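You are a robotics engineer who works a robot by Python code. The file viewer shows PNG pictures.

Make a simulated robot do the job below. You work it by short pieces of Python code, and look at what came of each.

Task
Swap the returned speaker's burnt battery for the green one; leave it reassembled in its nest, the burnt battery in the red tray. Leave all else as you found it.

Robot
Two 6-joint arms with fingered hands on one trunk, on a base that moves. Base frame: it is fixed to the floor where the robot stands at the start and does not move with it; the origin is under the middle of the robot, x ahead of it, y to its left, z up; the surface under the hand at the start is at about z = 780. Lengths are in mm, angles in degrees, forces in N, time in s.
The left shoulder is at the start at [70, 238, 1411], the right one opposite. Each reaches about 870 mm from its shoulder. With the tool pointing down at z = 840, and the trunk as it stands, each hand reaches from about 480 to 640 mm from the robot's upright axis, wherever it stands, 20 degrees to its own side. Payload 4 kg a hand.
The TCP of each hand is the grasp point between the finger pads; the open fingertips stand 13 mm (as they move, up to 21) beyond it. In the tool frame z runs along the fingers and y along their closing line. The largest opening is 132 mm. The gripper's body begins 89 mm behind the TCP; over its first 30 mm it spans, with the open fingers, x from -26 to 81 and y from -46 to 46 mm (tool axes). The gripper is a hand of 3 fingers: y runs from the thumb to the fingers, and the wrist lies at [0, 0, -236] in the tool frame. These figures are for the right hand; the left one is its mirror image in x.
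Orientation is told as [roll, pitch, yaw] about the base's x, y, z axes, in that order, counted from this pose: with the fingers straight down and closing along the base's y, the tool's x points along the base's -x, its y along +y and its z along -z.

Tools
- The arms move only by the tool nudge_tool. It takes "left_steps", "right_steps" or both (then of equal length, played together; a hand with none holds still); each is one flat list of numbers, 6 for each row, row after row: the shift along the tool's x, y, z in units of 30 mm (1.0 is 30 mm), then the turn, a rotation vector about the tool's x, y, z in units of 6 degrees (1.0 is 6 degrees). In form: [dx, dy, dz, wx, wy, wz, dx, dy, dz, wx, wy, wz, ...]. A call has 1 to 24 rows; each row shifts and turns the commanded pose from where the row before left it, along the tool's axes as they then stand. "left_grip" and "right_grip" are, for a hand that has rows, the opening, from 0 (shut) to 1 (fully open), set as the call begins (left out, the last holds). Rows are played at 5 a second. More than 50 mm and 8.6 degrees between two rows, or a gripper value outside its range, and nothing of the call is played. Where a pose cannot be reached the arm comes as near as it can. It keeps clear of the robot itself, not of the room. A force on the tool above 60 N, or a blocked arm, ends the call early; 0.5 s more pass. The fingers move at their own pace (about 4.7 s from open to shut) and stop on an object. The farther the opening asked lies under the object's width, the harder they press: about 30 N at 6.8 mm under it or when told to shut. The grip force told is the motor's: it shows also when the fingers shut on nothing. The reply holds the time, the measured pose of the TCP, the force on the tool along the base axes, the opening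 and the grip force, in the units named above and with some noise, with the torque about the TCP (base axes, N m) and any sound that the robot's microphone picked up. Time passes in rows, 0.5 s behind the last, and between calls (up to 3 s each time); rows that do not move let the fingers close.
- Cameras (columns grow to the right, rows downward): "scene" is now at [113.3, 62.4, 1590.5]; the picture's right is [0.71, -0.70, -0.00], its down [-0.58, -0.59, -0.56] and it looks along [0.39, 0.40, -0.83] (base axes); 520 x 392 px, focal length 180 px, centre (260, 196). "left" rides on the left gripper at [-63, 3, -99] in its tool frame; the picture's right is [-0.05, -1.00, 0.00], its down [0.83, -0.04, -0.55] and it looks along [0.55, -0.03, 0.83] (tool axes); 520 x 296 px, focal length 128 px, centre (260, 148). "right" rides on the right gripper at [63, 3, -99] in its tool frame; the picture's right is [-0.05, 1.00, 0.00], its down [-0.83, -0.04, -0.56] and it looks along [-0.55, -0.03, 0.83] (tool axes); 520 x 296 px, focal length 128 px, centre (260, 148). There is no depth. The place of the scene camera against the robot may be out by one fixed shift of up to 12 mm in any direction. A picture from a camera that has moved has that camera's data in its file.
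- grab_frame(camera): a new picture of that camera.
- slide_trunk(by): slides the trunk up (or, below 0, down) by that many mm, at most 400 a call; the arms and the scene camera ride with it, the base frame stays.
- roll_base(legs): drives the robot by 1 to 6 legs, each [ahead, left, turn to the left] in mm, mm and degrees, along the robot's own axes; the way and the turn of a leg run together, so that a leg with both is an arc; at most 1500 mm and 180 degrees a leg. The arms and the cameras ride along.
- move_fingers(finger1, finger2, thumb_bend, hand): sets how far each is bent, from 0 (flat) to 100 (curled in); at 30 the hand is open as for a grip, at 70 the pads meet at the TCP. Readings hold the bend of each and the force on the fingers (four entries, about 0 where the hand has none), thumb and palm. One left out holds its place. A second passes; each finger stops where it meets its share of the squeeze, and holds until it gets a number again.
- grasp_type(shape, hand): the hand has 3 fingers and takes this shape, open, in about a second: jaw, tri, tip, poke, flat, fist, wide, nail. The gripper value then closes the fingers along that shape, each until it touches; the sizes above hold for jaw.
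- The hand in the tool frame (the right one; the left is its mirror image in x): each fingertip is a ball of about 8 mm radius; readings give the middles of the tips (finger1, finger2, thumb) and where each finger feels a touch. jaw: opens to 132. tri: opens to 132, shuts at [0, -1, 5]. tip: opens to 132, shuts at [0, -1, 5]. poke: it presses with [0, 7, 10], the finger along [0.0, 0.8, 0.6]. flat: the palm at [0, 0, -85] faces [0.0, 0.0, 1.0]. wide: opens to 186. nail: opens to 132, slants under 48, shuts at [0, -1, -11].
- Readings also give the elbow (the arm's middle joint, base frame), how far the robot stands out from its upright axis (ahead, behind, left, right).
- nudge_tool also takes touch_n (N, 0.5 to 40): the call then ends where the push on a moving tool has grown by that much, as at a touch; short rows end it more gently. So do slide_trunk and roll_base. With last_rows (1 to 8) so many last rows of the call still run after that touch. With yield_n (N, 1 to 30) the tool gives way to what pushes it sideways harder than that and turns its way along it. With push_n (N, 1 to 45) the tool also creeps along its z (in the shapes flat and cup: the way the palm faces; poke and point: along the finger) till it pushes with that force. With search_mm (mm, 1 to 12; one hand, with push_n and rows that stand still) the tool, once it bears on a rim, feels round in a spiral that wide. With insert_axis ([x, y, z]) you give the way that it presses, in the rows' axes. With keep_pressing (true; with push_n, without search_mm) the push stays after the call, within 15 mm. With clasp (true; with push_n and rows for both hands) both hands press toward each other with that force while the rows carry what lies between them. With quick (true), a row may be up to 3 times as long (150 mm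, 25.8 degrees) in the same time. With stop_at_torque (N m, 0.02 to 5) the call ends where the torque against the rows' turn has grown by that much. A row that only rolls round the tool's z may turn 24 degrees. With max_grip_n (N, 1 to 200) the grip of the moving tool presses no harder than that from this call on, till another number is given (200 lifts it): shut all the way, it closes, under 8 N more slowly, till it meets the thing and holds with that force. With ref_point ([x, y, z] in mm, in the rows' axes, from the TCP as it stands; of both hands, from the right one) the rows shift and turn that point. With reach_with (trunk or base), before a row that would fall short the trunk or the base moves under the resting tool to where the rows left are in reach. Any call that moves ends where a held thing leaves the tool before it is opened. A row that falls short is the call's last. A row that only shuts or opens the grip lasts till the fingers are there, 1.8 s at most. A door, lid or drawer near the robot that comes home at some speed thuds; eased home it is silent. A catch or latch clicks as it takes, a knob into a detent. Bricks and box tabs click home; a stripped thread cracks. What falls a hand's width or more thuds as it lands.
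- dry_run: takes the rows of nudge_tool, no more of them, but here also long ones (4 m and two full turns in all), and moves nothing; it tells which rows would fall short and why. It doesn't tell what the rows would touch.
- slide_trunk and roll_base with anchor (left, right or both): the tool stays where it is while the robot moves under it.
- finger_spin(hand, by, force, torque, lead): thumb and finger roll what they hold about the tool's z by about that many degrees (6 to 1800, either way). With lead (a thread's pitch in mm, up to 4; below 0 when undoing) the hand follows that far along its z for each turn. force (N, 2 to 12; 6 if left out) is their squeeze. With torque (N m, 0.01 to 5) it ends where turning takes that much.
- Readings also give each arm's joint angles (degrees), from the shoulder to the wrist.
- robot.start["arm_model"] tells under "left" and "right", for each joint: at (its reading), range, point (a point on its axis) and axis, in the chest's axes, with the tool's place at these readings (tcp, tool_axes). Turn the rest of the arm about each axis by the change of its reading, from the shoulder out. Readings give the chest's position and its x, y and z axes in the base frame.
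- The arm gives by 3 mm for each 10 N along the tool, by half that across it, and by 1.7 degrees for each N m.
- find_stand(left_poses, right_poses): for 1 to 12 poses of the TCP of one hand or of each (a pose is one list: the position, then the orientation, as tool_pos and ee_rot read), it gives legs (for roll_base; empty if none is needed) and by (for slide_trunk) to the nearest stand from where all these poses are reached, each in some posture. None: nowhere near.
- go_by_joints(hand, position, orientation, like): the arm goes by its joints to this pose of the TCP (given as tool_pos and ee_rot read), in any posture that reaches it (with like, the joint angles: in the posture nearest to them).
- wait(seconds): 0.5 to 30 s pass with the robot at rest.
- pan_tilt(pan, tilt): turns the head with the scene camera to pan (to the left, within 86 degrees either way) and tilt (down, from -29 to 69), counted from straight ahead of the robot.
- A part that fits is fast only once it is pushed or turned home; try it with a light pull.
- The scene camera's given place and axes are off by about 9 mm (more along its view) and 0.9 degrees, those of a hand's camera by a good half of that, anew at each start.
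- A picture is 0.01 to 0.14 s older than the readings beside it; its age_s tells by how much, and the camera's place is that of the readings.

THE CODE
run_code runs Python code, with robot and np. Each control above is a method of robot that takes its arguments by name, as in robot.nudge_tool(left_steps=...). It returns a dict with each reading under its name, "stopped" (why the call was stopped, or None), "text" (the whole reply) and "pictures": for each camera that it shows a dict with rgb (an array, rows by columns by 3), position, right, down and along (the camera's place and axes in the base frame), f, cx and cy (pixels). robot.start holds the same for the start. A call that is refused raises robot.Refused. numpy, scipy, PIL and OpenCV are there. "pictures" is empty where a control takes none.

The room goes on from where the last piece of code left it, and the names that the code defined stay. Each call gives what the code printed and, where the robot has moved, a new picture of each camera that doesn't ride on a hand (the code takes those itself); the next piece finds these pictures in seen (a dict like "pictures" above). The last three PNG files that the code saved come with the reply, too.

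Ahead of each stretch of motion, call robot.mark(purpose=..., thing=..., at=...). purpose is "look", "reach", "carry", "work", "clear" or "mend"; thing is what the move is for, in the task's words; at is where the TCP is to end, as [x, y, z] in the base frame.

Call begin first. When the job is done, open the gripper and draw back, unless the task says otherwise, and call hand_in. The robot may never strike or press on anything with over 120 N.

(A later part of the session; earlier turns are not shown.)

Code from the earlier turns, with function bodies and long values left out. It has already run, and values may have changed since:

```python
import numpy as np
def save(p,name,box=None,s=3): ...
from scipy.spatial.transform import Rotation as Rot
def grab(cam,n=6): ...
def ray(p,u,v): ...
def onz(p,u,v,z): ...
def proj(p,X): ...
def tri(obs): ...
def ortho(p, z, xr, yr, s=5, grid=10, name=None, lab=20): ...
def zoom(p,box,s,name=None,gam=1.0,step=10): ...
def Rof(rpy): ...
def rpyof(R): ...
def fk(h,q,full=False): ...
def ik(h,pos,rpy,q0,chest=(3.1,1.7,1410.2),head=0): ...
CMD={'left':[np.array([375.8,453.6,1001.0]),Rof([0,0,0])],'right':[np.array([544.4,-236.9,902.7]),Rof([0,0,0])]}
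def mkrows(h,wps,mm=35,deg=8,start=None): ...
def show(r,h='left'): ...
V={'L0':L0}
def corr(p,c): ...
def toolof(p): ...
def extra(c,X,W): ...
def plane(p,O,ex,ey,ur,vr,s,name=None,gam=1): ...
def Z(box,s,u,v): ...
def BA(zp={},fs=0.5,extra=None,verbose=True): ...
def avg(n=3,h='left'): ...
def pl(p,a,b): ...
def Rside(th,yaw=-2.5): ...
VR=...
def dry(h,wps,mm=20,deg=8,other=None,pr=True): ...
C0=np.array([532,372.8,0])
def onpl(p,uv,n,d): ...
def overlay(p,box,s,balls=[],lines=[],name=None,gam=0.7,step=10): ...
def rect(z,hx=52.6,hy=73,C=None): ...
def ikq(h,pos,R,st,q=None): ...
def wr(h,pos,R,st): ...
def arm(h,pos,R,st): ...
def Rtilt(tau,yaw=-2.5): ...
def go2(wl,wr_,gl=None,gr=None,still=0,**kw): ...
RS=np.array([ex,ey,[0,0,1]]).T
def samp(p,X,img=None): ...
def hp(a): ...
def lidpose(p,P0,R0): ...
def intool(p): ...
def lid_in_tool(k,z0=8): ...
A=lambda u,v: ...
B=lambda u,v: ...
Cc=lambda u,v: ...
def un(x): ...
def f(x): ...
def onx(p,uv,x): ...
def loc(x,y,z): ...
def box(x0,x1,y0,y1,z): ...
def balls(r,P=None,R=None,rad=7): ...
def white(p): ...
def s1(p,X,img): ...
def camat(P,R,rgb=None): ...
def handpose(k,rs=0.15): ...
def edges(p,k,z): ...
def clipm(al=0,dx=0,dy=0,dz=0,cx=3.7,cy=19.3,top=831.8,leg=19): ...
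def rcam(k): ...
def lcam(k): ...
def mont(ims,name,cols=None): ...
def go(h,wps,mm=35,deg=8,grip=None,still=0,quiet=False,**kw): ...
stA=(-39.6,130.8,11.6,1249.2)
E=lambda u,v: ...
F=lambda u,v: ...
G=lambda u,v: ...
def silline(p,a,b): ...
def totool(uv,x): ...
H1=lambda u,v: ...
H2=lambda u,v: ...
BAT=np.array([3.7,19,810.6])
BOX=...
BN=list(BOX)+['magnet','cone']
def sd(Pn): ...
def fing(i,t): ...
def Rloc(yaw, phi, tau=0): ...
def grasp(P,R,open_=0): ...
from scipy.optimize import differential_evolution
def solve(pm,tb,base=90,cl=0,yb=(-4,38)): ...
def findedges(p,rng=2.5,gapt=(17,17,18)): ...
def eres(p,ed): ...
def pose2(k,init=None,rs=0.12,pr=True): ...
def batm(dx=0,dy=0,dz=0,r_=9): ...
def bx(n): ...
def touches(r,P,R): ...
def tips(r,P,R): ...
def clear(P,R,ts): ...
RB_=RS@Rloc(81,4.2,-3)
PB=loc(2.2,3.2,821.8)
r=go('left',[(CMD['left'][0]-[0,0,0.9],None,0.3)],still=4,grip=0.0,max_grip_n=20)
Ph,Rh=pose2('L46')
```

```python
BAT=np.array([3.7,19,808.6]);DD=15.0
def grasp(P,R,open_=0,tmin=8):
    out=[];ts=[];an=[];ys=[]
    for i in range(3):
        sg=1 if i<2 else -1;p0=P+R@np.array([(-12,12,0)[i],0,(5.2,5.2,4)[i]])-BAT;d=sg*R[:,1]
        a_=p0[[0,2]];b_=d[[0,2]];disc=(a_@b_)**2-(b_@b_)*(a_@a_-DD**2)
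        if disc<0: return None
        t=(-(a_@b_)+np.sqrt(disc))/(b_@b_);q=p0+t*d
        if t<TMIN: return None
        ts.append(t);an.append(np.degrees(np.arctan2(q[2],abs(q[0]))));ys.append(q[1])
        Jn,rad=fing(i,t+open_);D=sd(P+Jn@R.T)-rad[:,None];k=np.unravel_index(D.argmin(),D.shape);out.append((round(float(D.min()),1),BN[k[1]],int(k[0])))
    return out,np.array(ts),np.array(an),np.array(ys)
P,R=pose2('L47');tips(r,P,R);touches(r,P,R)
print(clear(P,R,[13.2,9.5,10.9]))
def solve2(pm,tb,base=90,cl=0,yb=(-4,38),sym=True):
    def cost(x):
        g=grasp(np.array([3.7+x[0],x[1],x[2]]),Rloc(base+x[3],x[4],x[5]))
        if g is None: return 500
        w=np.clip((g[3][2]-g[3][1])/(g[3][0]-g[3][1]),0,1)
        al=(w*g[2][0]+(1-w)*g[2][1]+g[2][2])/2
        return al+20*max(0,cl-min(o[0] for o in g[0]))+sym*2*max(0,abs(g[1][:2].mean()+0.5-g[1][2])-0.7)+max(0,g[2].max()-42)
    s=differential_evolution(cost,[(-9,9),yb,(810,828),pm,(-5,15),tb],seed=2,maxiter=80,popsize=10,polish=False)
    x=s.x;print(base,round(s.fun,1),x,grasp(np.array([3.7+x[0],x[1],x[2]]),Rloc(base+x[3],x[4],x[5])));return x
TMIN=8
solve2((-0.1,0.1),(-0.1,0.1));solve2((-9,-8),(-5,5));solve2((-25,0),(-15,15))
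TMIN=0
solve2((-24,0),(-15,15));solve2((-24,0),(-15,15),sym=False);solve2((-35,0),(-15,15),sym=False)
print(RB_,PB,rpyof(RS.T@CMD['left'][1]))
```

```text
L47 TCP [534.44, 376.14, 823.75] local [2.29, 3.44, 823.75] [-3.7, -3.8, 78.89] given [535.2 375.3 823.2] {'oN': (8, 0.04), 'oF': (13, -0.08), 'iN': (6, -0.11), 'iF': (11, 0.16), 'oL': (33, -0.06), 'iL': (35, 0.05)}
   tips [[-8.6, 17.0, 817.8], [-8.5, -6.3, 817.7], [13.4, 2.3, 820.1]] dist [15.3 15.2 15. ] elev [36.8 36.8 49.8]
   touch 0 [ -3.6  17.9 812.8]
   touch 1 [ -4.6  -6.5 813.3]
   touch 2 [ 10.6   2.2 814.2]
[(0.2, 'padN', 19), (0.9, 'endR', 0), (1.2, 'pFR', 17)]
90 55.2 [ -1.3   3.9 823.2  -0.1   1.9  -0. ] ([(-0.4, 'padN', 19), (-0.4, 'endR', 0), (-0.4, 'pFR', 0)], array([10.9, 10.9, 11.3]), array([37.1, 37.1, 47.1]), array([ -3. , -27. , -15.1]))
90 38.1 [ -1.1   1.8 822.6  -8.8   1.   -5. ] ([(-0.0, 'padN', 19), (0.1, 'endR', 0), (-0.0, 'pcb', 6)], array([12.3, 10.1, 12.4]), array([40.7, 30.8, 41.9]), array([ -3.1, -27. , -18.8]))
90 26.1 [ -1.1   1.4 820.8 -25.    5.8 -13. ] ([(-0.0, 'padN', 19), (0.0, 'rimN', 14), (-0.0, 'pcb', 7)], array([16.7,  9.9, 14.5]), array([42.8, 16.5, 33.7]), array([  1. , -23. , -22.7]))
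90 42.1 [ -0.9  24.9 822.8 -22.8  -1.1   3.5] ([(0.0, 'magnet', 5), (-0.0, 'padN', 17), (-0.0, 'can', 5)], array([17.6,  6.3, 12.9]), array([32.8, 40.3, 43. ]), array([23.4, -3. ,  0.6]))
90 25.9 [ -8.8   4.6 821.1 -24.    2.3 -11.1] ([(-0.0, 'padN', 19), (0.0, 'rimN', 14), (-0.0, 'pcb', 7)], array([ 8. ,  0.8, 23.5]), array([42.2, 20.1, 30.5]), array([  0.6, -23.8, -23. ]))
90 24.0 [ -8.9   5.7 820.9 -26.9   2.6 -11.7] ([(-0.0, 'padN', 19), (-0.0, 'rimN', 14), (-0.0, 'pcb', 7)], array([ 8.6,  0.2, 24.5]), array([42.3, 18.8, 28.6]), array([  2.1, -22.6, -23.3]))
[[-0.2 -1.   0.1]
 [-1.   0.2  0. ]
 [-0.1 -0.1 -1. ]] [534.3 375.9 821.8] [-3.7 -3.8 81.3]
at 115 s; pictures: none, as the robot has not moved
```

```python
def pinch2(x,base=90,full=False,op=0.0,j=1):
    P=np.array([3.7+x[0],x[1],x[2]]);R=Rloc(base+x[3],x[4],x[5]);ts=[0,0,0];cp=[];nn=[];cl=[];an=[]
    for i in (j,2):
        sg=1 if i<2 else -1;p0=P+R@np.array([(-12,12,0)[i],0,(5.2,5.2,4)[i]])-BAT;d=sg*R[:,1]
        a_=p0[[0,2]];b_=d[[0,2]];disc=(a_@b_)**2-(b_@b_)*(a_@a_-DD**2)
        if disc<0: return 500
        t=(-(a_@b_)+np.sqrt(disc))/(b_@b_);q=p0+t*d
        if t<6: return 400-t
        ts[i]=t;n_=np.array([q[0],0,q[2]])/DD;nn.append(n_);cp.append(q-6*n_);an.append(np.degrees(np.arctan2(q[2],abs(q[0]))))
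    ts[1-j]=x[6]
    for i in range(3):
        Jn,rad=fing(i,ts[i]+op*(i!=1-j));W=P+Jn@R.T;D=sd(W)-rad[:,None];k=np.unravel_index(D.argmin(),D.shape);cl.append((round(float(D.min()),2),BN[k[1]],int(k[0])))
        if i==1-j: q=W[0]-BAT;cl.append((round(float(np.hypot(q[0],q[2])-DD-1.0),2),'bat',0))
    L=cp[0]-cp[1];L/=np.linalg.norm(L);fa=np.degrees(np.arccos(L@nn[0]))
    if full: return round(fa,1),np.array(ts),np.array(an),np.array(cp)[:,1]+19,cl
    return fa+20*max(0,-min(o[0] for o in cl))
for base,pm,j,yb in [(90,(-50,0),1,(-6,12)),(90,(0,50),0,(-20,5)),(-90,(-50,0),0,(-20,12)),(-90,(0,50),0,(-20,12)),(-90,(-50,0),1,(-20,12))]:
    s=differential_evolution(lambda x:pinch2(x,base,j=j),[(-9,9),yb,(810,828),pm,(-10,15),(-30,30),(8,30)],seed=2,maxiter=120,popsize=10,polish=False)
    print(base,j,s.x,pinch2(s.x,base,True,j=j))
```

```text
90 1 [  3.7  -1.6 820.6 -24.9   7.7 -10.6  28.5] (np.float64(24.3), array([28.5, 15.6,  8.9]), array([13.9, 34.6]), array([-4.9, -4.6]), [(0.16, 'pNL', 17), (2.74, 'bat', 0), (0.0, 'rimN', 14), (-0.0, 'pcb', 6)])
90 0 [  1.9 -13.7 818.6  30.    6.7  -0.1  29.6] (np.float64(21.4), array([13.1, 29.6, 12.5]), array([10.8, 29. ]), array([-9.9, -7.5]), [(0.01, 'rimN', 15), (1.64, 'frameN', 10), (1.19, 'bat', 0), (0.01, 'pcb', 6)])
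-90 0 [ -3.9 -12.2 822.6 -30.4  10.2  -8.    9.2] (np.float64(67.8), array([24.5,  9.2,  9.9]), array([34.5, 38.2]), array([-34. ,  -6.7]), [(0.02, 'pcb', 7), (0.01, 'conn', 6), (0.18, 'bat', 0), (0.12, 'rimN', 13)])
-90 0 [ -0.8  -7.4 819.1  47.2   8.9 -20.3  28.7] (np.float64(38.5), array([ 6.9, 28.7, 23.2]), array([26.6, -5.5]), array([ -8.5, -22. ]), [(0.02, 'pcb', 7), (5.39, 'pFL', 18), (3.56, 'bat', 0), (0.02, 'endR', 0)])
-90 1 [ -1.  -10.8 821.5 -36.5   9.5   5.1  29. ] (np.float64(33.7), array([29. ,  6.1, 17.2]), array([38. , 22.8]), array([-5.3, -1. ]), [(0.69, 'conn', 2), (4.04, 'bat', 0), (0.0, 'pcb', 7), (-0.0, 'rimN', 15)])
at 115 s; pictures: none, as the robot has not moved
```

```python
s=differential_evolution(lambda x:pinch2(x,90,op=0.3),[(0.5,2.0),(-6,12),(810,828),(-30,-20),(-10,15),(-30,30),(17,30)],seed=3,maxiter=150,popsize=10,polish=False)
xt=s.x;print(xt,pinch2(xt,90,True,op=0.3))
Pt=loc(3.7+xt[0],xt[1],xt[2]);Rt=RS@Rloc(90+xt[3],xt[4],xt[5]);print(Pt,rpyof(Rt))
def chk(P,R,ts):
    T=np.array([RS.T@(P+R@np.array(q)-C0)-BAT for q in ([-12,ts[0],5.2],[12,ts[1],5.2],[0,-ts[2],4])])
    print('  ',clear(P,R,ts),'bat',np.hypot(T[:,0],T[:,2])-DD,'y',T[:,1]+19,'z',T[:,2]+BAT[2])
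for t1 in (19,22,25,28):
    print(t1);chk(Pt,Rt,[t1,13,12])
ts=[22,13.3,12.3]
for u in np.linspace(0,1,6):
    Ru=R@Rot.from_rotvec(u*Rot.from_matrix(R.T@Rt).as_rotvec()).as_matrix();Pu=P+u*(Pt+[0,0,2.5]-P);chk(Pu,Ru,ts)
print(arm('left',Pt,Rt,stA))
```

```text
[  1.4  -0.7 820.5 -25.4   6.7  -9.1  27. ] (np.float64(24.9), array([27. , 12.8, 11.6]), array([15.6, 34.2]), array([-5.1, -4.9]), [(0.03, 'magnet', 4), (3.31, 'bat', 0), (0.0, 'rimN', 14), (0.0, 'pcb', 6)])
[537.1 371.9 820.5] [ -2.2 -11.1  62.9]
19
   [(-1.7, 'padN', 19), (0.0, 'rimN', 14), (-0.0, 'pcb', 6)] bat [-1.7  0.2  0.3] y [18.9 -5.  -5.1] z [817.  812.6 817.1]
22
   [(-1.1, 'padN', 18), (0.0, 'rimN', 14), (-0.0, 'pcb', 6)] bat [0.4 0.2 0.3] y [20.2 -5.  -5.1] z [816.9 812.6 817.1]
25
   [(-0.4, 'padN', 17), (0.0, 'rimN', 14), (-0.0, 'pcb', 6)] bat [2.7 0.2 0.3] y [21.5 -5.  -5.1] z [816.8 812.6 817.1]
28
   [(-0.6, 'magnet', 3), (0.0, 'rimN', 14), (-0.0, 'pcb', 6)] bat [5.1 0.2 0.3] y [22.7 -5.  -5.1] z [816.7 812.6 817.1]
   [(-1.2, 'frameN', 8), (0.8, 'rimN', 13), (1.5, 'pFR', 0)] bat [7.9 3.  1.3] y [19.  -6.1  1.8] z [818.  816.9 820.6]
   [(0.3, 'frameN', 8), (0.7, 'rimN', 13), (1.8, 'pcb', 5)] bat [6.7 2.7 1.5] y [19.3 -5.9  0.4] z [818.2 816.5 820.4]
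   [(1.9, 'frameN', 8), (0.6, 'rimN', 13), (1.5, 'pcb', 5)] bat [5.5 2.4 1.6] y [19.6 -5.7 -1.1] z [818.4 816.1 820.2]
   [(1.6, 'padN', 17), (0.7, 'rimN', 13), (1.3, 'pcb', 5)] bat [4.2 2.1 1.8] y [19.9 -5.4 -2.5] z [818.7 815.8 820. ]
   [(1.2, 'padN', 18), (0.9, 'rimN', 13), (1.1, 'pcb', 6)] bat [3.  1.7 1.9] y [20.1 -5.2 -3.8] z [819.  815.4 819.8]
   [(0.8, 'padN', 19), (1.2, 'rimN', 13), (0.9, 'pcb', 6)] bat [1.9 1.3 2. ] y [20.2 -4.9 -5.2] z [819.4 815.1 819.6]
[566.9  34.9 -17.8  -3.3]
at 115 s; pictures: none, as the robot has not moved
```

```python
for tau in (-9,-7,-5,-3,-1):
    R_=RS@Rloc(90+xt[3],xt[4],tau);print(tau,arm('left',Pt,R_,stA));dry('left',[(Pt,R_,3)],deg=5)
```

```text
-9 [566.8  34.9 -17.7  -3.3]
4 left hand would fall short: row 2, 3, 4 (row 2: the arm would meet the robot's body; short by 1.0 mm and 4.0 degrees; the last pose is in reach with the trunk moved by 100.0 mm; with reach_with the robot looks for a place from which the rows are in reach)
-7 [566.1  35.  -16.8  -2.3]
4 left hand would fall short: row 3, 4 (row 3: the arm would meet the robot's body; short by 1.0 mm and 4.0 degrees; the last pose is in reach with the trunk moved by 100.0 mm; with reach_with the robot looks for a place from which the rows are in reach)
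-5 [565.7  35.2 -15.8  -1.2]
4 left hand would fall short: row 3, 4 (row 3: the arm would meet the robot's body; short by 1.0 mm and 4.0 degrees; the last pose is in reach with the trunk moved by 50.0 mm; with reach_with the robot looks for a place from which the rows are in reach)
-3 [565.5  35.5 -14.8  -0.2]
4 every row is in reach
-1 [565.5  35.7 -13.8   0.9]
4 every row is in reach
at 115 s; pictures: scene
```

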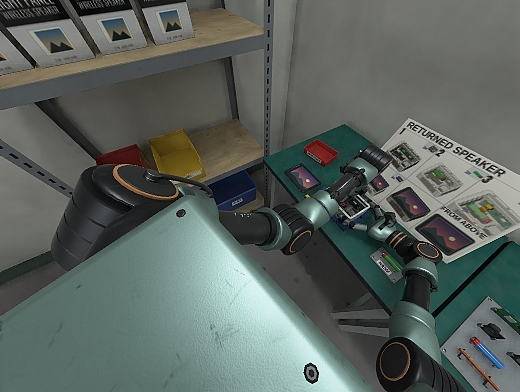

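```python
for tb in [(-3,10),(-6,10)]:
  for seed in (1,3):
    s=differential_evolution(lambda x:pinch2(x,90,op=0.3),[(0,2.5),(-10,12),(810,828),(-35,-15),(-10,15),tb,(17,36)],seed=seed,maxiter=150,popsize=12,polish=False)
    print(tb,s.x,pinch2(s.x,90,True,op=0.3))
for dz in (-200,-150,-100,-50,50,75,100):
    st=list(stA);st[3]+=dz;print(dz,arm('left',Pt,Rt,st),arm('right',[529.5,328.8,826.5],CMD['right'][1],st))
print([k for k in V],[k for k in VR])
```

```text
(-3, 10) [  1.2  -3.3 820.3 -22.1   6.   -3.   27.2] (np.float64(27.0), array([27.2, 12.6, 11.5]), array([17.4, 34.9]), array([-9.4, -7.5]), [(0.03, 'padN', 0), (3.7, 'bat', 0), (0.01, 'rimN', 14), (0.0, 'pcb', 6)])
(-3, 10) [  0.1  -2.8 820.2 -22.3   5.4  -2.9  25.8] (np.float64(27.1), array([25.8, 11.2, 12.9]), array([18.2, 34.5]), array([-9.4, -7.5]), [(0.06, 'padN', 0), (3.64, 'bat', 0), (0.09, 'rimN', 14), (-0.0, 'pcb', 6)])
(-6, 10) [  1.2  -1.7 820.3 -24.5   6.3  -5.8  26.8] (np.float64(25.3), array([26.8, 12.5, 11.8]), array([16.1, 34.1]), array([-6.8, -6.1]), [(0.0, 'magnet', 4), (2.97, 'bat', 0), (0.03, 'rimN', 14), (0.0, 'pcb', 6)])
(-6, 10) [  0.8  -1.3 820.3 -24.6   6.1  -5.9  26.1] (np.float64(25.3), array([26.1, 12. , 12.4]), array([16.4, 33.9]), array([-6.7, -6. ]), [(-0.0, 'magnet', 4), (2.82, 'bat', 0), (0.07, 'rimN', 14), (-0.0, 'pcb', 6)])
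-200 [531.2  49.5 -20.6  -2.5] [510.3  28.5 -15.1  -2.5]
-150 [533.4  44.3 -20.5  -3.5] [527.9  26.1 -14.   -2. ]
-100 [540.2  40.  -19.9  -4. ] [549.6  24.9 -12.8  -1.2]
-50 [551.4  36.8 -19.   -3.9] [574.7  25.4 -11.6   0.2]
50 [586.2  34.4 -16.5  -2.1] [634.   36.7  -9.2   5.9]
75 [597.2  34.9 -15.8  -1.3] [650.4  42.1  -8.8   7.7]
100 [609.   36.1 -15.1  -0.2] [667.3  40.5  -8.5   7.5]
['L0', 'L1', 'L2', 'L3', 'L4', 'L5', 'L6', 'L7', 'L8', 'L9', 'L10', 'L11', 'L12', 'L13', 'L14', 'L15', 'L16', 'L17', 'L18', 'L19', 'L20', 'L21', 'L22', 'L23', 'L24', 'L25', 'L26', 'L27', 'L28', 'L29', 'L30', 'L31', 'L32', 'L33', 'L34', 'L35', 'L36', 'L37', 'L38', 'L39', 'L40', 'L41', 'L42', 'L43', 'L44', 'L45', 'L46', 'L47'] ['R0', 'R1', 'R2', 'R3', 'R4', 'R5', 'R6', 'R7', 'R8', 'R9', 'R10', 'R11', 'R12', 'R13', 'R14', 'R15', 'R16', 'R17', 'R18', 'R19', 'R20', 'R21', 'R22', 'R23', 'R24', 'R25', 'R26', 'R27', 'R28', 'R29', 'R30', 'R31']
at 115 s; pictures: none, as the robot has not moved
```

```python
xt=np.array([0.7,-2.2,820.3,-22.8,5.7,-2.7,26.3]);print(pinch2(xt,90,True,op=0.3))
Pt=loc(3.7+xt[0],xt[1],xt[2]);Rt=RS@Rloc(90+xt[3],xt[4],xt[5]);print(Pt,rpyof(Rt));dry('left',[(Pt,Rt,3)],deg=5)
robot.mark(purpose='reach',thing='burnt battery',at=[float(v) for v in Pt])
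r=robot.move_fingers(finger1=63.5,finger2=67.3,thumb_bend=67.8,hand='left');show(r)
V['L48']=grab('left',4);P,R=pose2('L48');tips(r,P,R);touches(r,P,R)
tt=lambda r:[abs(q[1]) for q in r['left_fingertips']]
chk(P,R,tt(r));print(r['left_bend'],CMD['left'][0])
```

```text
(np.float64(27.2), array([26.3, 11.8, 12.2]), array([18.2, 35.1]), array([-8.4, -6.7]), [(-0.37, 'cone', 8), (3.21, 'bat', 0), (0.19, 'rimN', 14), (0.11, 'pcb', 6)])
[536.3 370.4 820.3] [-4.2 -4.7 65. ]
3 every row is in reach
t 115.8 stop None
   tool_pos=[536.1, 375.1, 822.6] ee_rot=[-3.9, -3.8, 78.6] contact_force=[0.0, 0.2, 1.3] torque=[0.03, 0.0, 0.0] finger_gap=20.2 grip_force=1.2 finger forces=[0.0, 0.9, 0.0, 0.1, 1.5, 0.0] fingertips=[[-12.5, 19.0, 7.3], [11.8, 11.8, 6.6], [-0.5, -14.4, 6.4]] joint angles=[37.4, -14.6, 0.0, 64.0, -14.4, -97.2, 162.9]
   > left_mean force: [-1.89, 0.33, 2.0]
   > left_touch: [-, [11.1, 7.0, 9.9], [1.0, -8.6, 8.1]]
   > right_mean force: [-2.8, 0.22, 1.44]
   > right_touch: [[12.5, 55.9, 6.4], [-11.7, 56.0, 6.4], [-1.5, -52.2, 4.2]]
L48 TCP [534.97, 375.57, 823.28] local [2.84, 2.9, 823.28] [-3.76, -3.78, 78.78] given [535.3 376.1 821.9] {'oN': (8, 0.05), 'oF': (13, -0.11), 'iN': (6, -0.13), 'iF': (11, 0.17), 'oL': (33, -0.06), 'iL': (35, 0.07)}
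   tips [[-13.4, 18.6, 815.6], [-10.1, -6.5, 815.2], [17.6, 1.5, 817.9]] dist [18.5 15.3 16.7] elev [22.2 25.4 33.8]
   touch 1 [ -5.   -6.4 812.2]
   touch 2 [ 11.8   1.  815.7]
   [(1.5, 'frameN', 9), (1.7, 'endR', 0), (-0.0, 'pcb', 5)] bat [4.6 1.  2.9] y [18.  -6.8  0.9] z [817.6 816.5 820.2]
[63.0, 67.0, 69.0] [534.1 375.9 821.6]
at 116 s; pictures: scene
```

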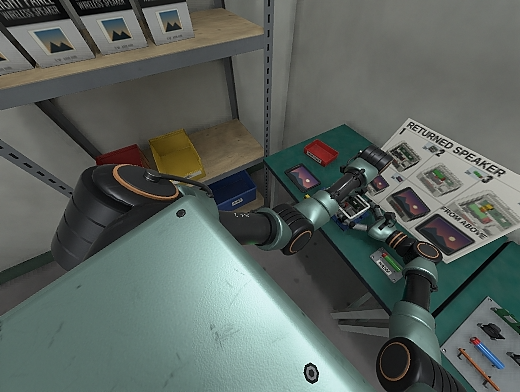

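```python
VR['R32']=grab('right',8)
a=zoom(VR['R31'],(215,85,305,160),11,'a.png',0.6,10);b=zoom(VR['R32'],(215,85,305,160),11,'b.png',0.6,10)
zoom(V['L48'],(200,100,310,200),9,'c.png',0.6,10)
```

```text
at 116 s; pictures: a.png, b.png, c.png
```

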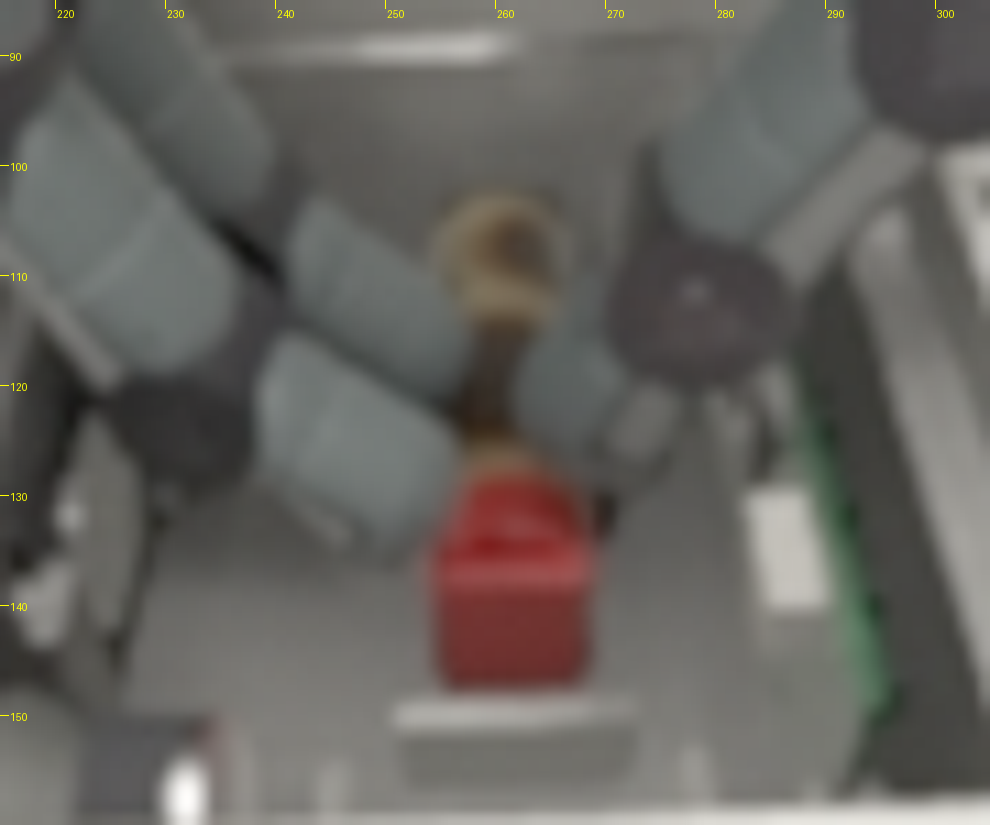

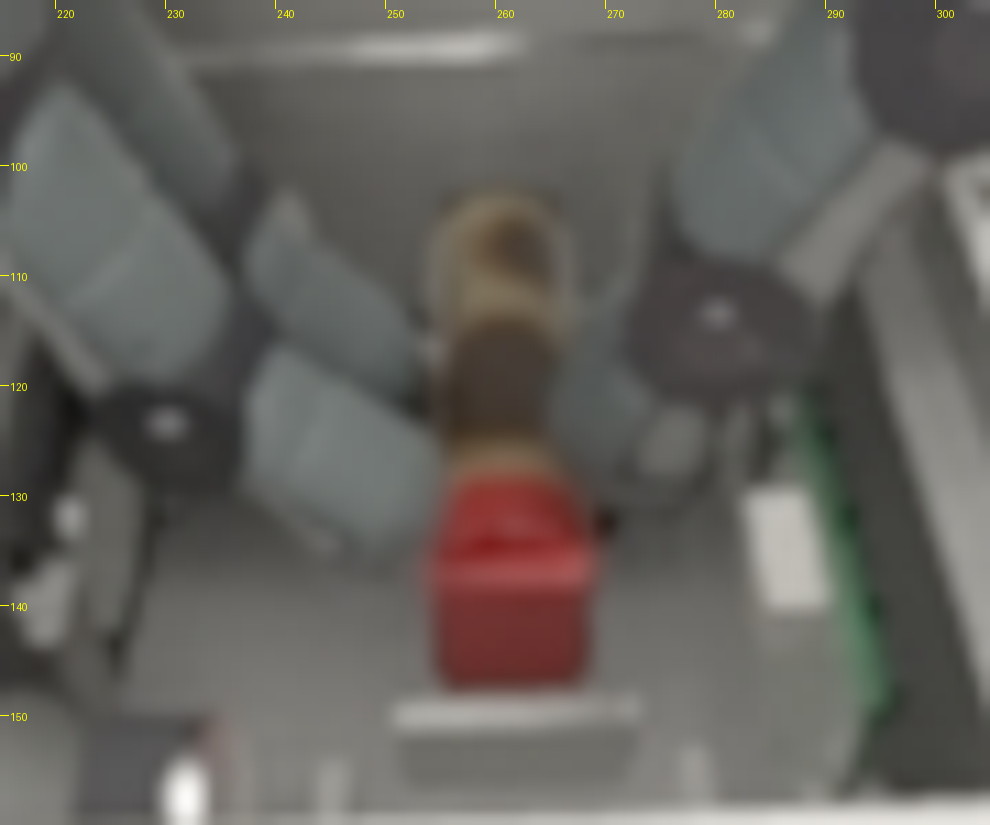

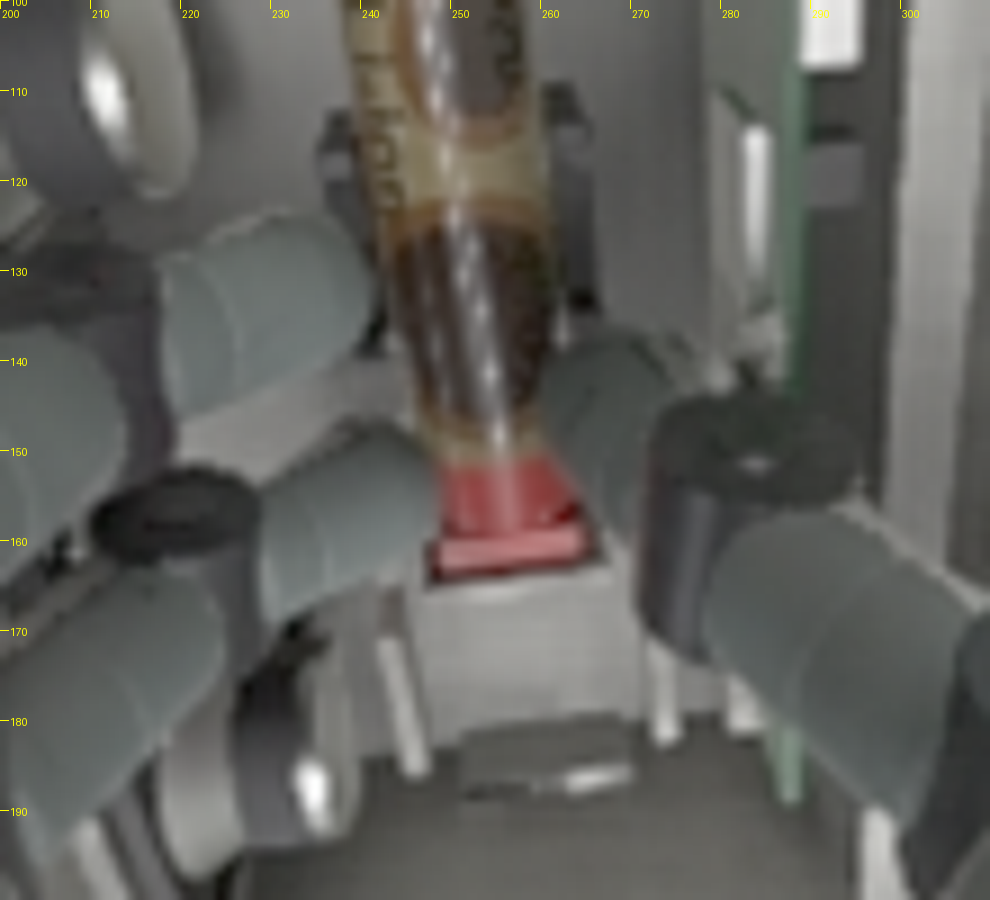

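```python
T=[P+R@np.array(q) for q in r['left_fingertips']]
pcbl=[[loc(31.5,y,830) for y in (-50,50)],[loc(31.5,1,z) for z in (800,830)]]
Jn,rad=fing(2,14.4);Jf,radf=fing(1,11.8)
balls=[(q,8) for q in T]+[(P+R@Jn[8],rad[8]),(P+R@Jn[16],rad[16]),(P+R@Jf[8],radf[8]),(P+R@Jf[16],radf[16])]
overlay(rcam('R32'),(190,65,330,165),7,balls,batm(dz=-2)+pcbl+[[loc(-46.4,y,845.3) for y in (-60,0)]+[loc(-50,0,845.3)]],'a.png',0.6)
overlay(lcam('L48'),(180,90,330,200),7,balls,batm(dz=-2)+pcbl,'b.png',0.6)
```

```text
at 116 s; pictures: a.png, b.png
```

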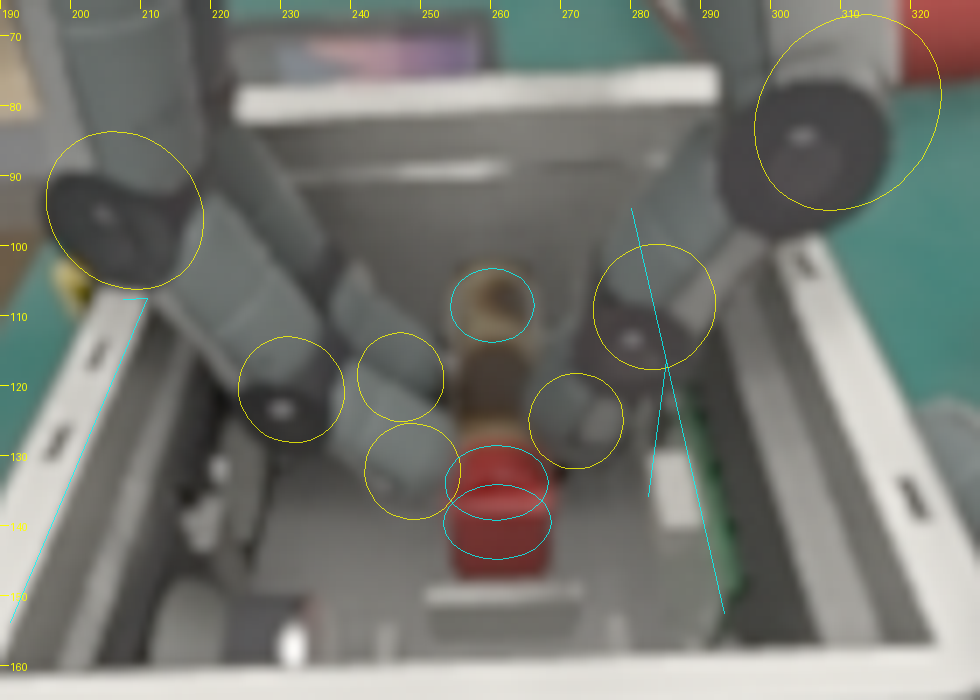

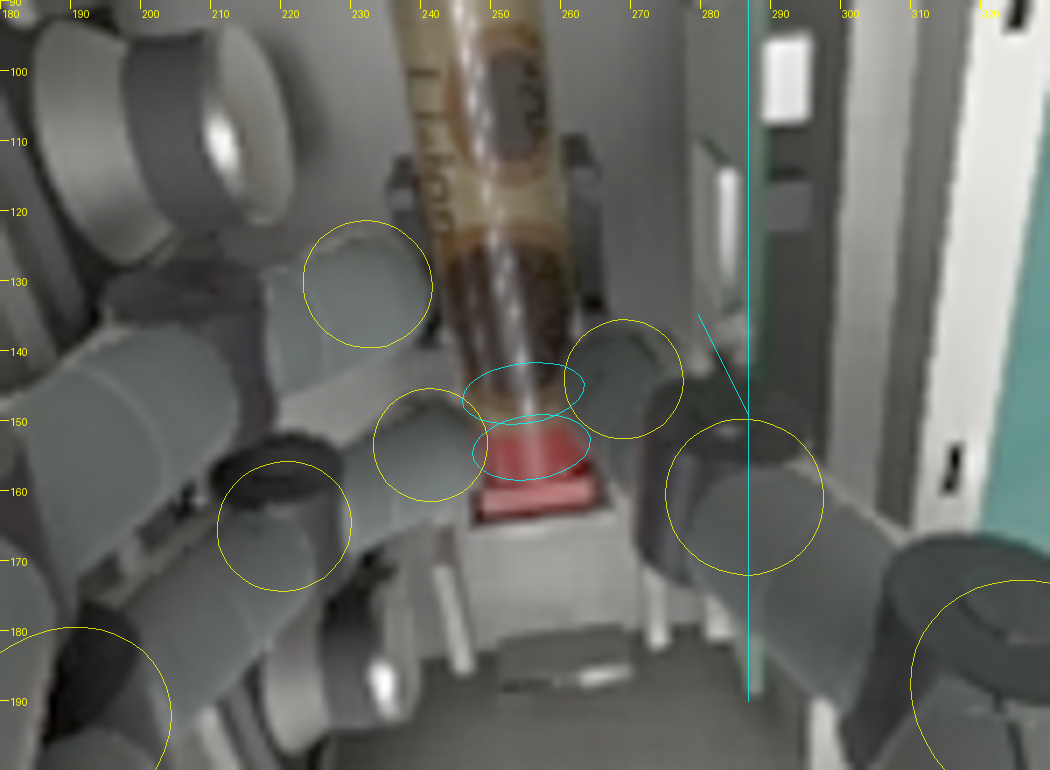

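```python
off=CMD['left'][0]-P;print(off)
Rt=RS@Rloc(81,3.3,-3.0);print(rpyof(Rt),rpyof(CMD['left'][1]))
Pt=loc(2.8,1.5,820.0)
print(dry('left',[(Pt+[0,0,-1],Rt,1)]))
robot.mark(purpose='reach',thing='burnt battery',at=[float(v) for v in Pt])
r=robot.move_fingers(finger2=66.5,thumb_bend=66.9,hand='left');show(r)
r=go('left',[(Pt+[-0.3,0,1.0],Rt,1.0),(Pt+[-0.3,0,-1.0],Rt,0.5)],touch_n=3.5,still=2)
V['L49']=grab('left',4);P,R=pose2('L49');tips(r,P,R);touches(r,P,R);print(r['left_bend'],CMD['left'][0])
VR['R33']=grab('right',8)
zoom(VR['R33'],(190,65,330,165),7,'a.png',0.6,10)
zoom(V['L49'],(180,90,330,200),7,'b.png',0.6,10)
```

```text
[-0.9  0.4 -1.6]
[-2.8 -3.5 78.7] [-3.7 -3.8 78.8]
4 every row is in reach
every row is in reach
t 117.1 stop None
   tool_pos=[534.8, 375.5, 824.1] ee_rot=[-4.1, -3.8, 78.6] contact_force=[-6.9, 0.9, 5.8] torque=[0.0, -0.11, -0.06] finger_gap=23.6 grip_force=5.9 finger forces=[0.7, 0.8, 0.0, 0.2, 9.3, 0.1] fingertips=[[-12.6, 20.1, 5.8], [12.1, 14.8, 6.4], [0.2, -16.9, 6.5]] joint angles=[37.1, -14.6, 0.0, 64.7, -14.4, -97.4, 162.7]
   > left_mean force: [-5.26, 0.35, 3.79]
   > left_touch: [[-9.2, 45.8, -13.9], [13.3, 44.6, -22.9], [-1.2, -31.3, -1.9]]
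   > right_mean force: [-1.52, 0.48, 0.5]
   > right_touch: [[11.5, 57.0, 5.7], [-12.2, 56.2, 5.5], [0.4, -52.2, 4.8]]
t 118.2 stop stopped in row 3 (left hand): the force on the tool changed by as much as was asked; the commanded pose now lies on the row's line, as far along as the tool got
   tool_pos=[537.2, 374.7, 822.4] ee_rot=[-3.0, -3.6, 78.6] contact_force=[1.1, -0.1, 2.5] torque=[0.01, -0.02, 0.0] finger_gap=18.8 grip_force=0.4 finger forces=[0.0, 0.0, 0.0, 0.0, 2.0, 0.1] fingertips=[[-11.1, 19.2, 6.3], [12.3, 14.9, 6.9], [0.7, -13.7, 7.3]] joint angles=[38.2, -14.6, 0.0, 62.9, -14.3, -97.7, 163.1]
   > left_touch: [-, -, [0.6, -7.3, 10.2]]
   > right_touch: [[11.6, 55.4, 5.9], [-12.2, 56.5, 6.0], [0.0, -52.3, 4.6]]
   > left joints allow a turn about the tool's z of: [330.0, 0.0]
   > stopped in row 3 (left hand): the force on the tool changed by as much as was asked; the commanded pose now lies on the row's line, as far along as the tool got
L49 TCP [535.64, 375.03, 823.89] local [3.54, 2.39, 823.89] [-2.97, -3.66, 78.69] given [536.  373.4 824.2] {'oN': (8, 0.06), 'oF': (14, -0.07), 'iN': (7, -0.12), 'iF': (12, 0.13), 'oL': (33, -0.07), 'iL': (35, 0.06)}
   tips [[-13.3, 16.7, 817.3], [-12.6, -7.0, 815.5], [17.4, -0.0, 817.3]] dist [19.1 17.7 16.2] elev [27.1 22.8 32.4]
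   touch 2 [ 11.3   1.2 814.1]
[63.0, 65.0, 70.0] [537.2 374.7 822.4]
at 118 s; pictures: scene, a.png, b.png
```

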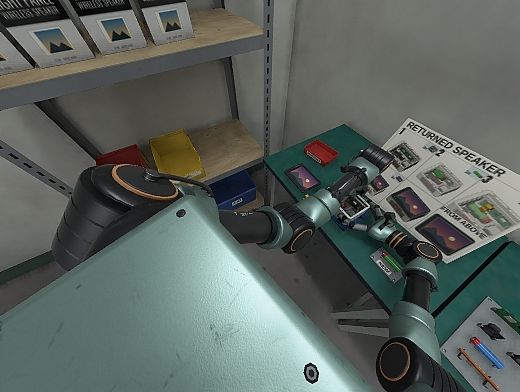

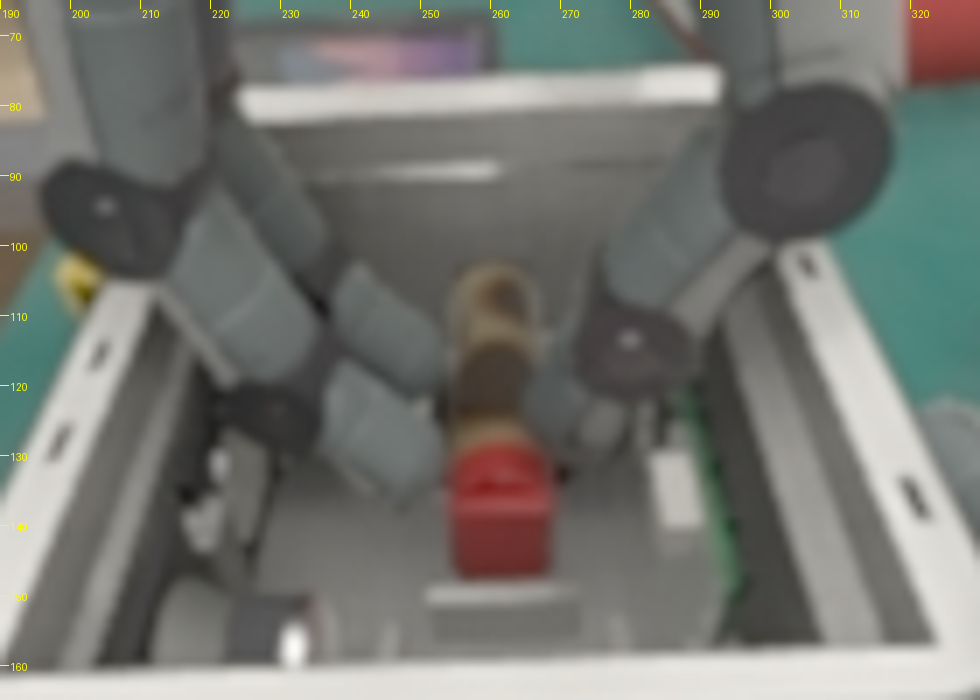

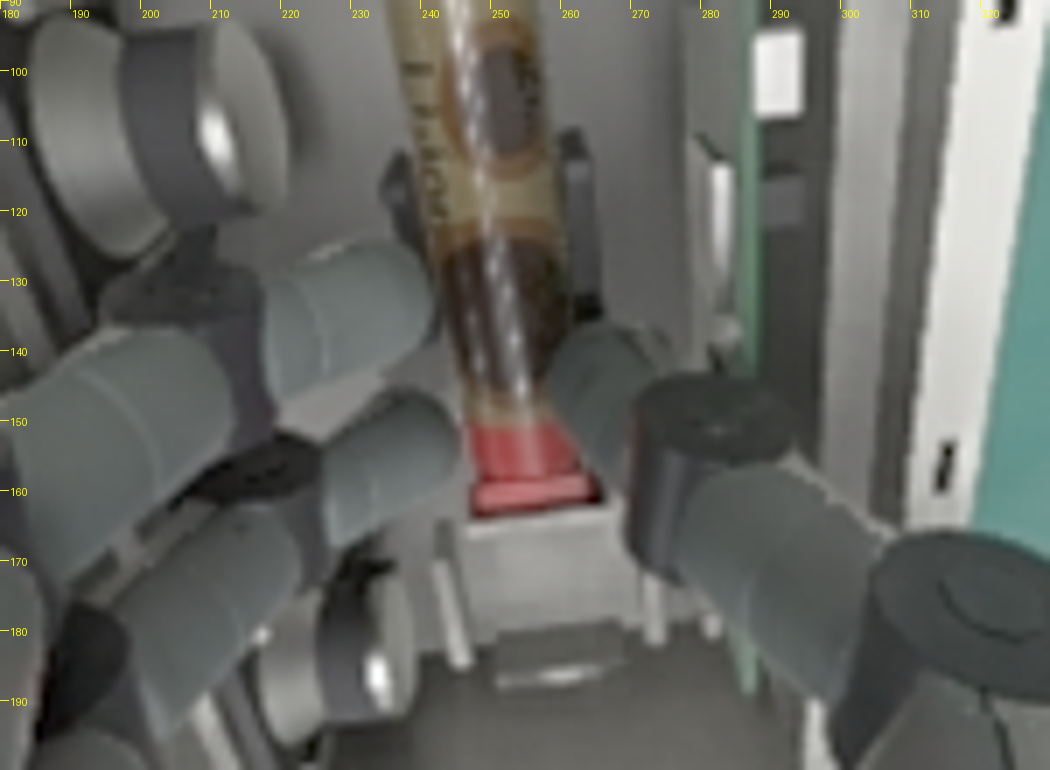

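```python
print(rpyof(CMD['left'][1]))
CMD['left']=[P+[0,0,-0.8],CMD['left'][1]]
r=go('left',[(CMD['left'][0]+[0.7,-0.3,-1.5],None,0.8)],still=3)
V['L50']=grab('left',4);P,R=pose2('L50');tips(r,P,R);touches(r,P,R);print(r['left_bend'],CMD['left'][0])
```

```text
[-2.8 -3.5 78.7]
t 119.8 stop None
   tool_pos=[532.6, 374.7, 821.6] ee_rot=[-3.0, -3.6, 78.6] contact_force=[-9.0, 1.0, 6.5] torque=[-0.03, -0.11, -0.04] finger_gap=22.2 grip_force=7.7 finger forces=[0.6, 1.4, 0.0, 0.1, 13.6, 0.0] fingertips=[[-11.1, 19.2, 6.3], [11.7, 14.3, 6.1], [0.0, -16.9, 6.3]] joint angles=[38.0, -14.6, 0.0, 62.8, -14.4, -97.6, 163.1]
   > left_mean force: [-6.16, 0.44, 5.18]
   > left_touch: [[-9.3, 42.9, -8.1], [13.4, 45.3, -24.2], [-0.6, -28.0, -3.1]]
   > right_mean force: [-1.13, -0.25, 0.17]
   > right_touch: [[12.0, 56.0, 5.7], [-12.1, 56.0, 5.5], [0.0, -50.9, 5.6]]
   > left joints allow a turn about the tool's z of: [330.0, 0.0]
L50 TCP [532.8, 374.72, 823.22] local [0.72, 1.95, 823.22] [-2.96, -3.64, 78.76] given [534.3 375.1 823.4] {'oN': (8, 0.08), 'oF': (14, -0.09), 'iN': (7, -0.14), 'iF': (12, 0.16), 'oL': (33, -0.07), 'iL': (35, 0.06)}
   tips [[-16.2, 16.2, 816.7], [-14.8, -7.0, 815.7], [17.8, -0.3, 817.8]] dist [21.4 19.8 16.8] elev [22.1 20.9 33.2]
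   touch 0 [-40.7  17.3 829.7]
   touch 1 [-47.5  -5.6 844.2]
   touch 2 [ 28.2  -2.  827.8]
[63.0, 66.0, 68.0] [536.3 374.7 821.6]
at 120 s; pictures: scene
```

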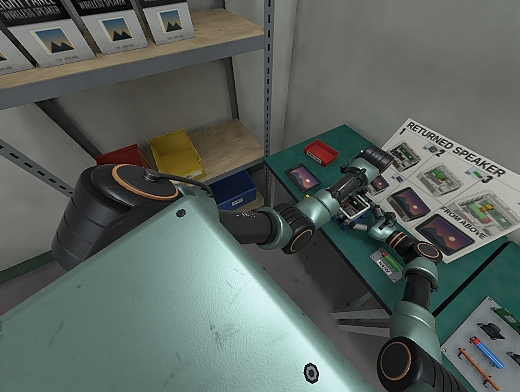

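```python
r=robot.move_fingers(finger1=64.5,finger2=67.2,thumb_bend=68.3,hand='left');show(r)
V['L51']=grab('left',4);P,R=pose2('L51');tips(r,P,R);touches(r,P,R);print(r['left_bend'],CMD['left'][0])
```

```text
t 121.2 stop None
   tool_pos=[538.2, 374.8, 821.0] ee_rot=[-3.0, -3.6, 78.6] contact_force=[0.3, 1.2, 3.3] torque=[-0.01, -0.04, -0.01] finger_gap=16.2 grip_force=3.2 finger forces=[0.1, 1.8, 0.0, 0.0, 4.5, 0.0] fingertips=[[-11.9, 17.3, 5.1], [11.4, 13.5, 6.0], [-0.6, -11.0, 4.6]] joint angles=[38.6, -14.6, 0.0, 62.0, -14.3, -97.2, 163.3]
   > left_mean force: [-2.19, 0.23, 3.55]
   > left_touch: [-, [10.8, 6.1, 8.1], [1.2, -5.6, 10.6]]
   > right_mean force: [-2.96, -0.41, 0.64]
   > right_touch: [[12.2, 55.5, 6.4], [-12.0, 56.2, 5.5], [0.4, -52.3, 4.5]]
L51 TCP [536.81, 373.86, 822.68] local [4.76, 1.27, 822.68] [-2.88, -3.65, 78.73] given [537.3 373.6 822.6] {'oN': (8, 0.04), 'oF': (14, -0.11), 'iN': (7, -0.12), 'iF': (12, 0.15), 'oL': (33, -0.07), 'iL': (35, 0.07)}
   tips [[-10.2, 16.0, 817.5], [-9.9, -7.5, 815.3], [16.0, 0.4, 818.7]] dist [16.5 15.2 15.9] elev [32.6 26.1 39.4]
   touch 1 [ -2.4  -8.  813.6]
   touch 2 [ 10.7  -0.2 812.3]
[64.0, 67.0, 70.0] [536.3 374.7 821.6]
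at 121 s; pictures: scene
```

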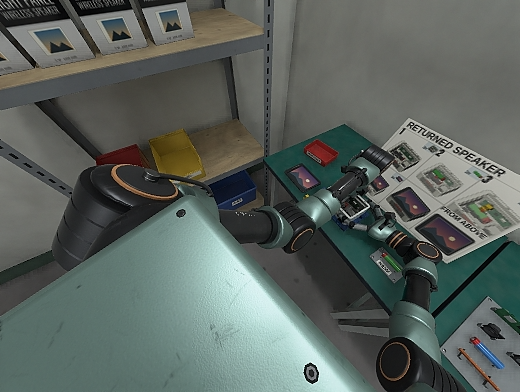

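```python
r=robot.move_fingers(finger1=70,finger2=75,thumb_bend=75,hand='left');show(r)
V['L52']=grab('left',4);P,R=pose2('L52');tips(r,P,R);touches(r,P,R);print(r['left_bend'],CMD['left'][0])
VR['R34']=grab('right',8)
zoom(VR['R34'],(190,65,330,165),7,'a.png',0.6,10)
zoom(V['L52'],(180,70,330,200),7,'b.png',0.6,10)
```

```text
t 122.2 stop None
   tool_pos=[536.8, 374.1, 822.7] ee_rot=[-2.9, -3.7, 78.7] contact_force=[-2.7, 0.9, 8.4] torque=[0.08, 0.03, 0.06] finger_gap=9.8 grip_force=10.8 finger forces=[7.4, 4.7, 0.1, 0.1, 9.5, 0.0] fingertips=[[-12.3, 14.7, 8.4], [12.2, 9.8, 3.9], [0.3, -7.5, 2.2]] joint angles=[38.7, -14.7, 0.0, 62.0, -14.4, -97.5, 163.4]
   > left_mean force: [-0.89, 0.24, 6.47]
   > left_touch: [[-10.9, 11.1, 12.9], [6.7, 7.9, 12.8], [3.7, -7.5, 10.5]]
   > right_mean force: [-2.11, 0.13, 0.3]
   > right_touch: [[12.3, 56.4, 5.7], [-11.8, 55.8, 6.2], [-0.8, -51.6, 4.7]]
L52 TCP [535.84, 374.02, 824.61] local [3.78, 1.38, 824.61] [-2.82, -3.85, 78.88] given [536.2 374.1 823.6] {'oN': (9, 0.06), 'oF': (14, -0.09), 'iN': (7, -0.11), 'iF': (12, 0.13), 'oL': (33, -0.07), 'iL': (35, 0.06)}
   tips [[-8.4, 16.3, 816.3], [-7.5, -8.9, 819.4], [11.3, 0.1, 822.8]] dist [14.4 15.6 16.1] elev [32.6 44.1 61.9]
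   touch 0 [ -4.8  14.6 811.9]
   touch 1 [ -4.3  -3.3 811. ]
   touch 2 [ 11.2  -2.8 814.3]
[65.0, 69.0, 70.0] [536.3 374.7 821.6]
at 122 s; pictures: scene, a.png, b.png
```

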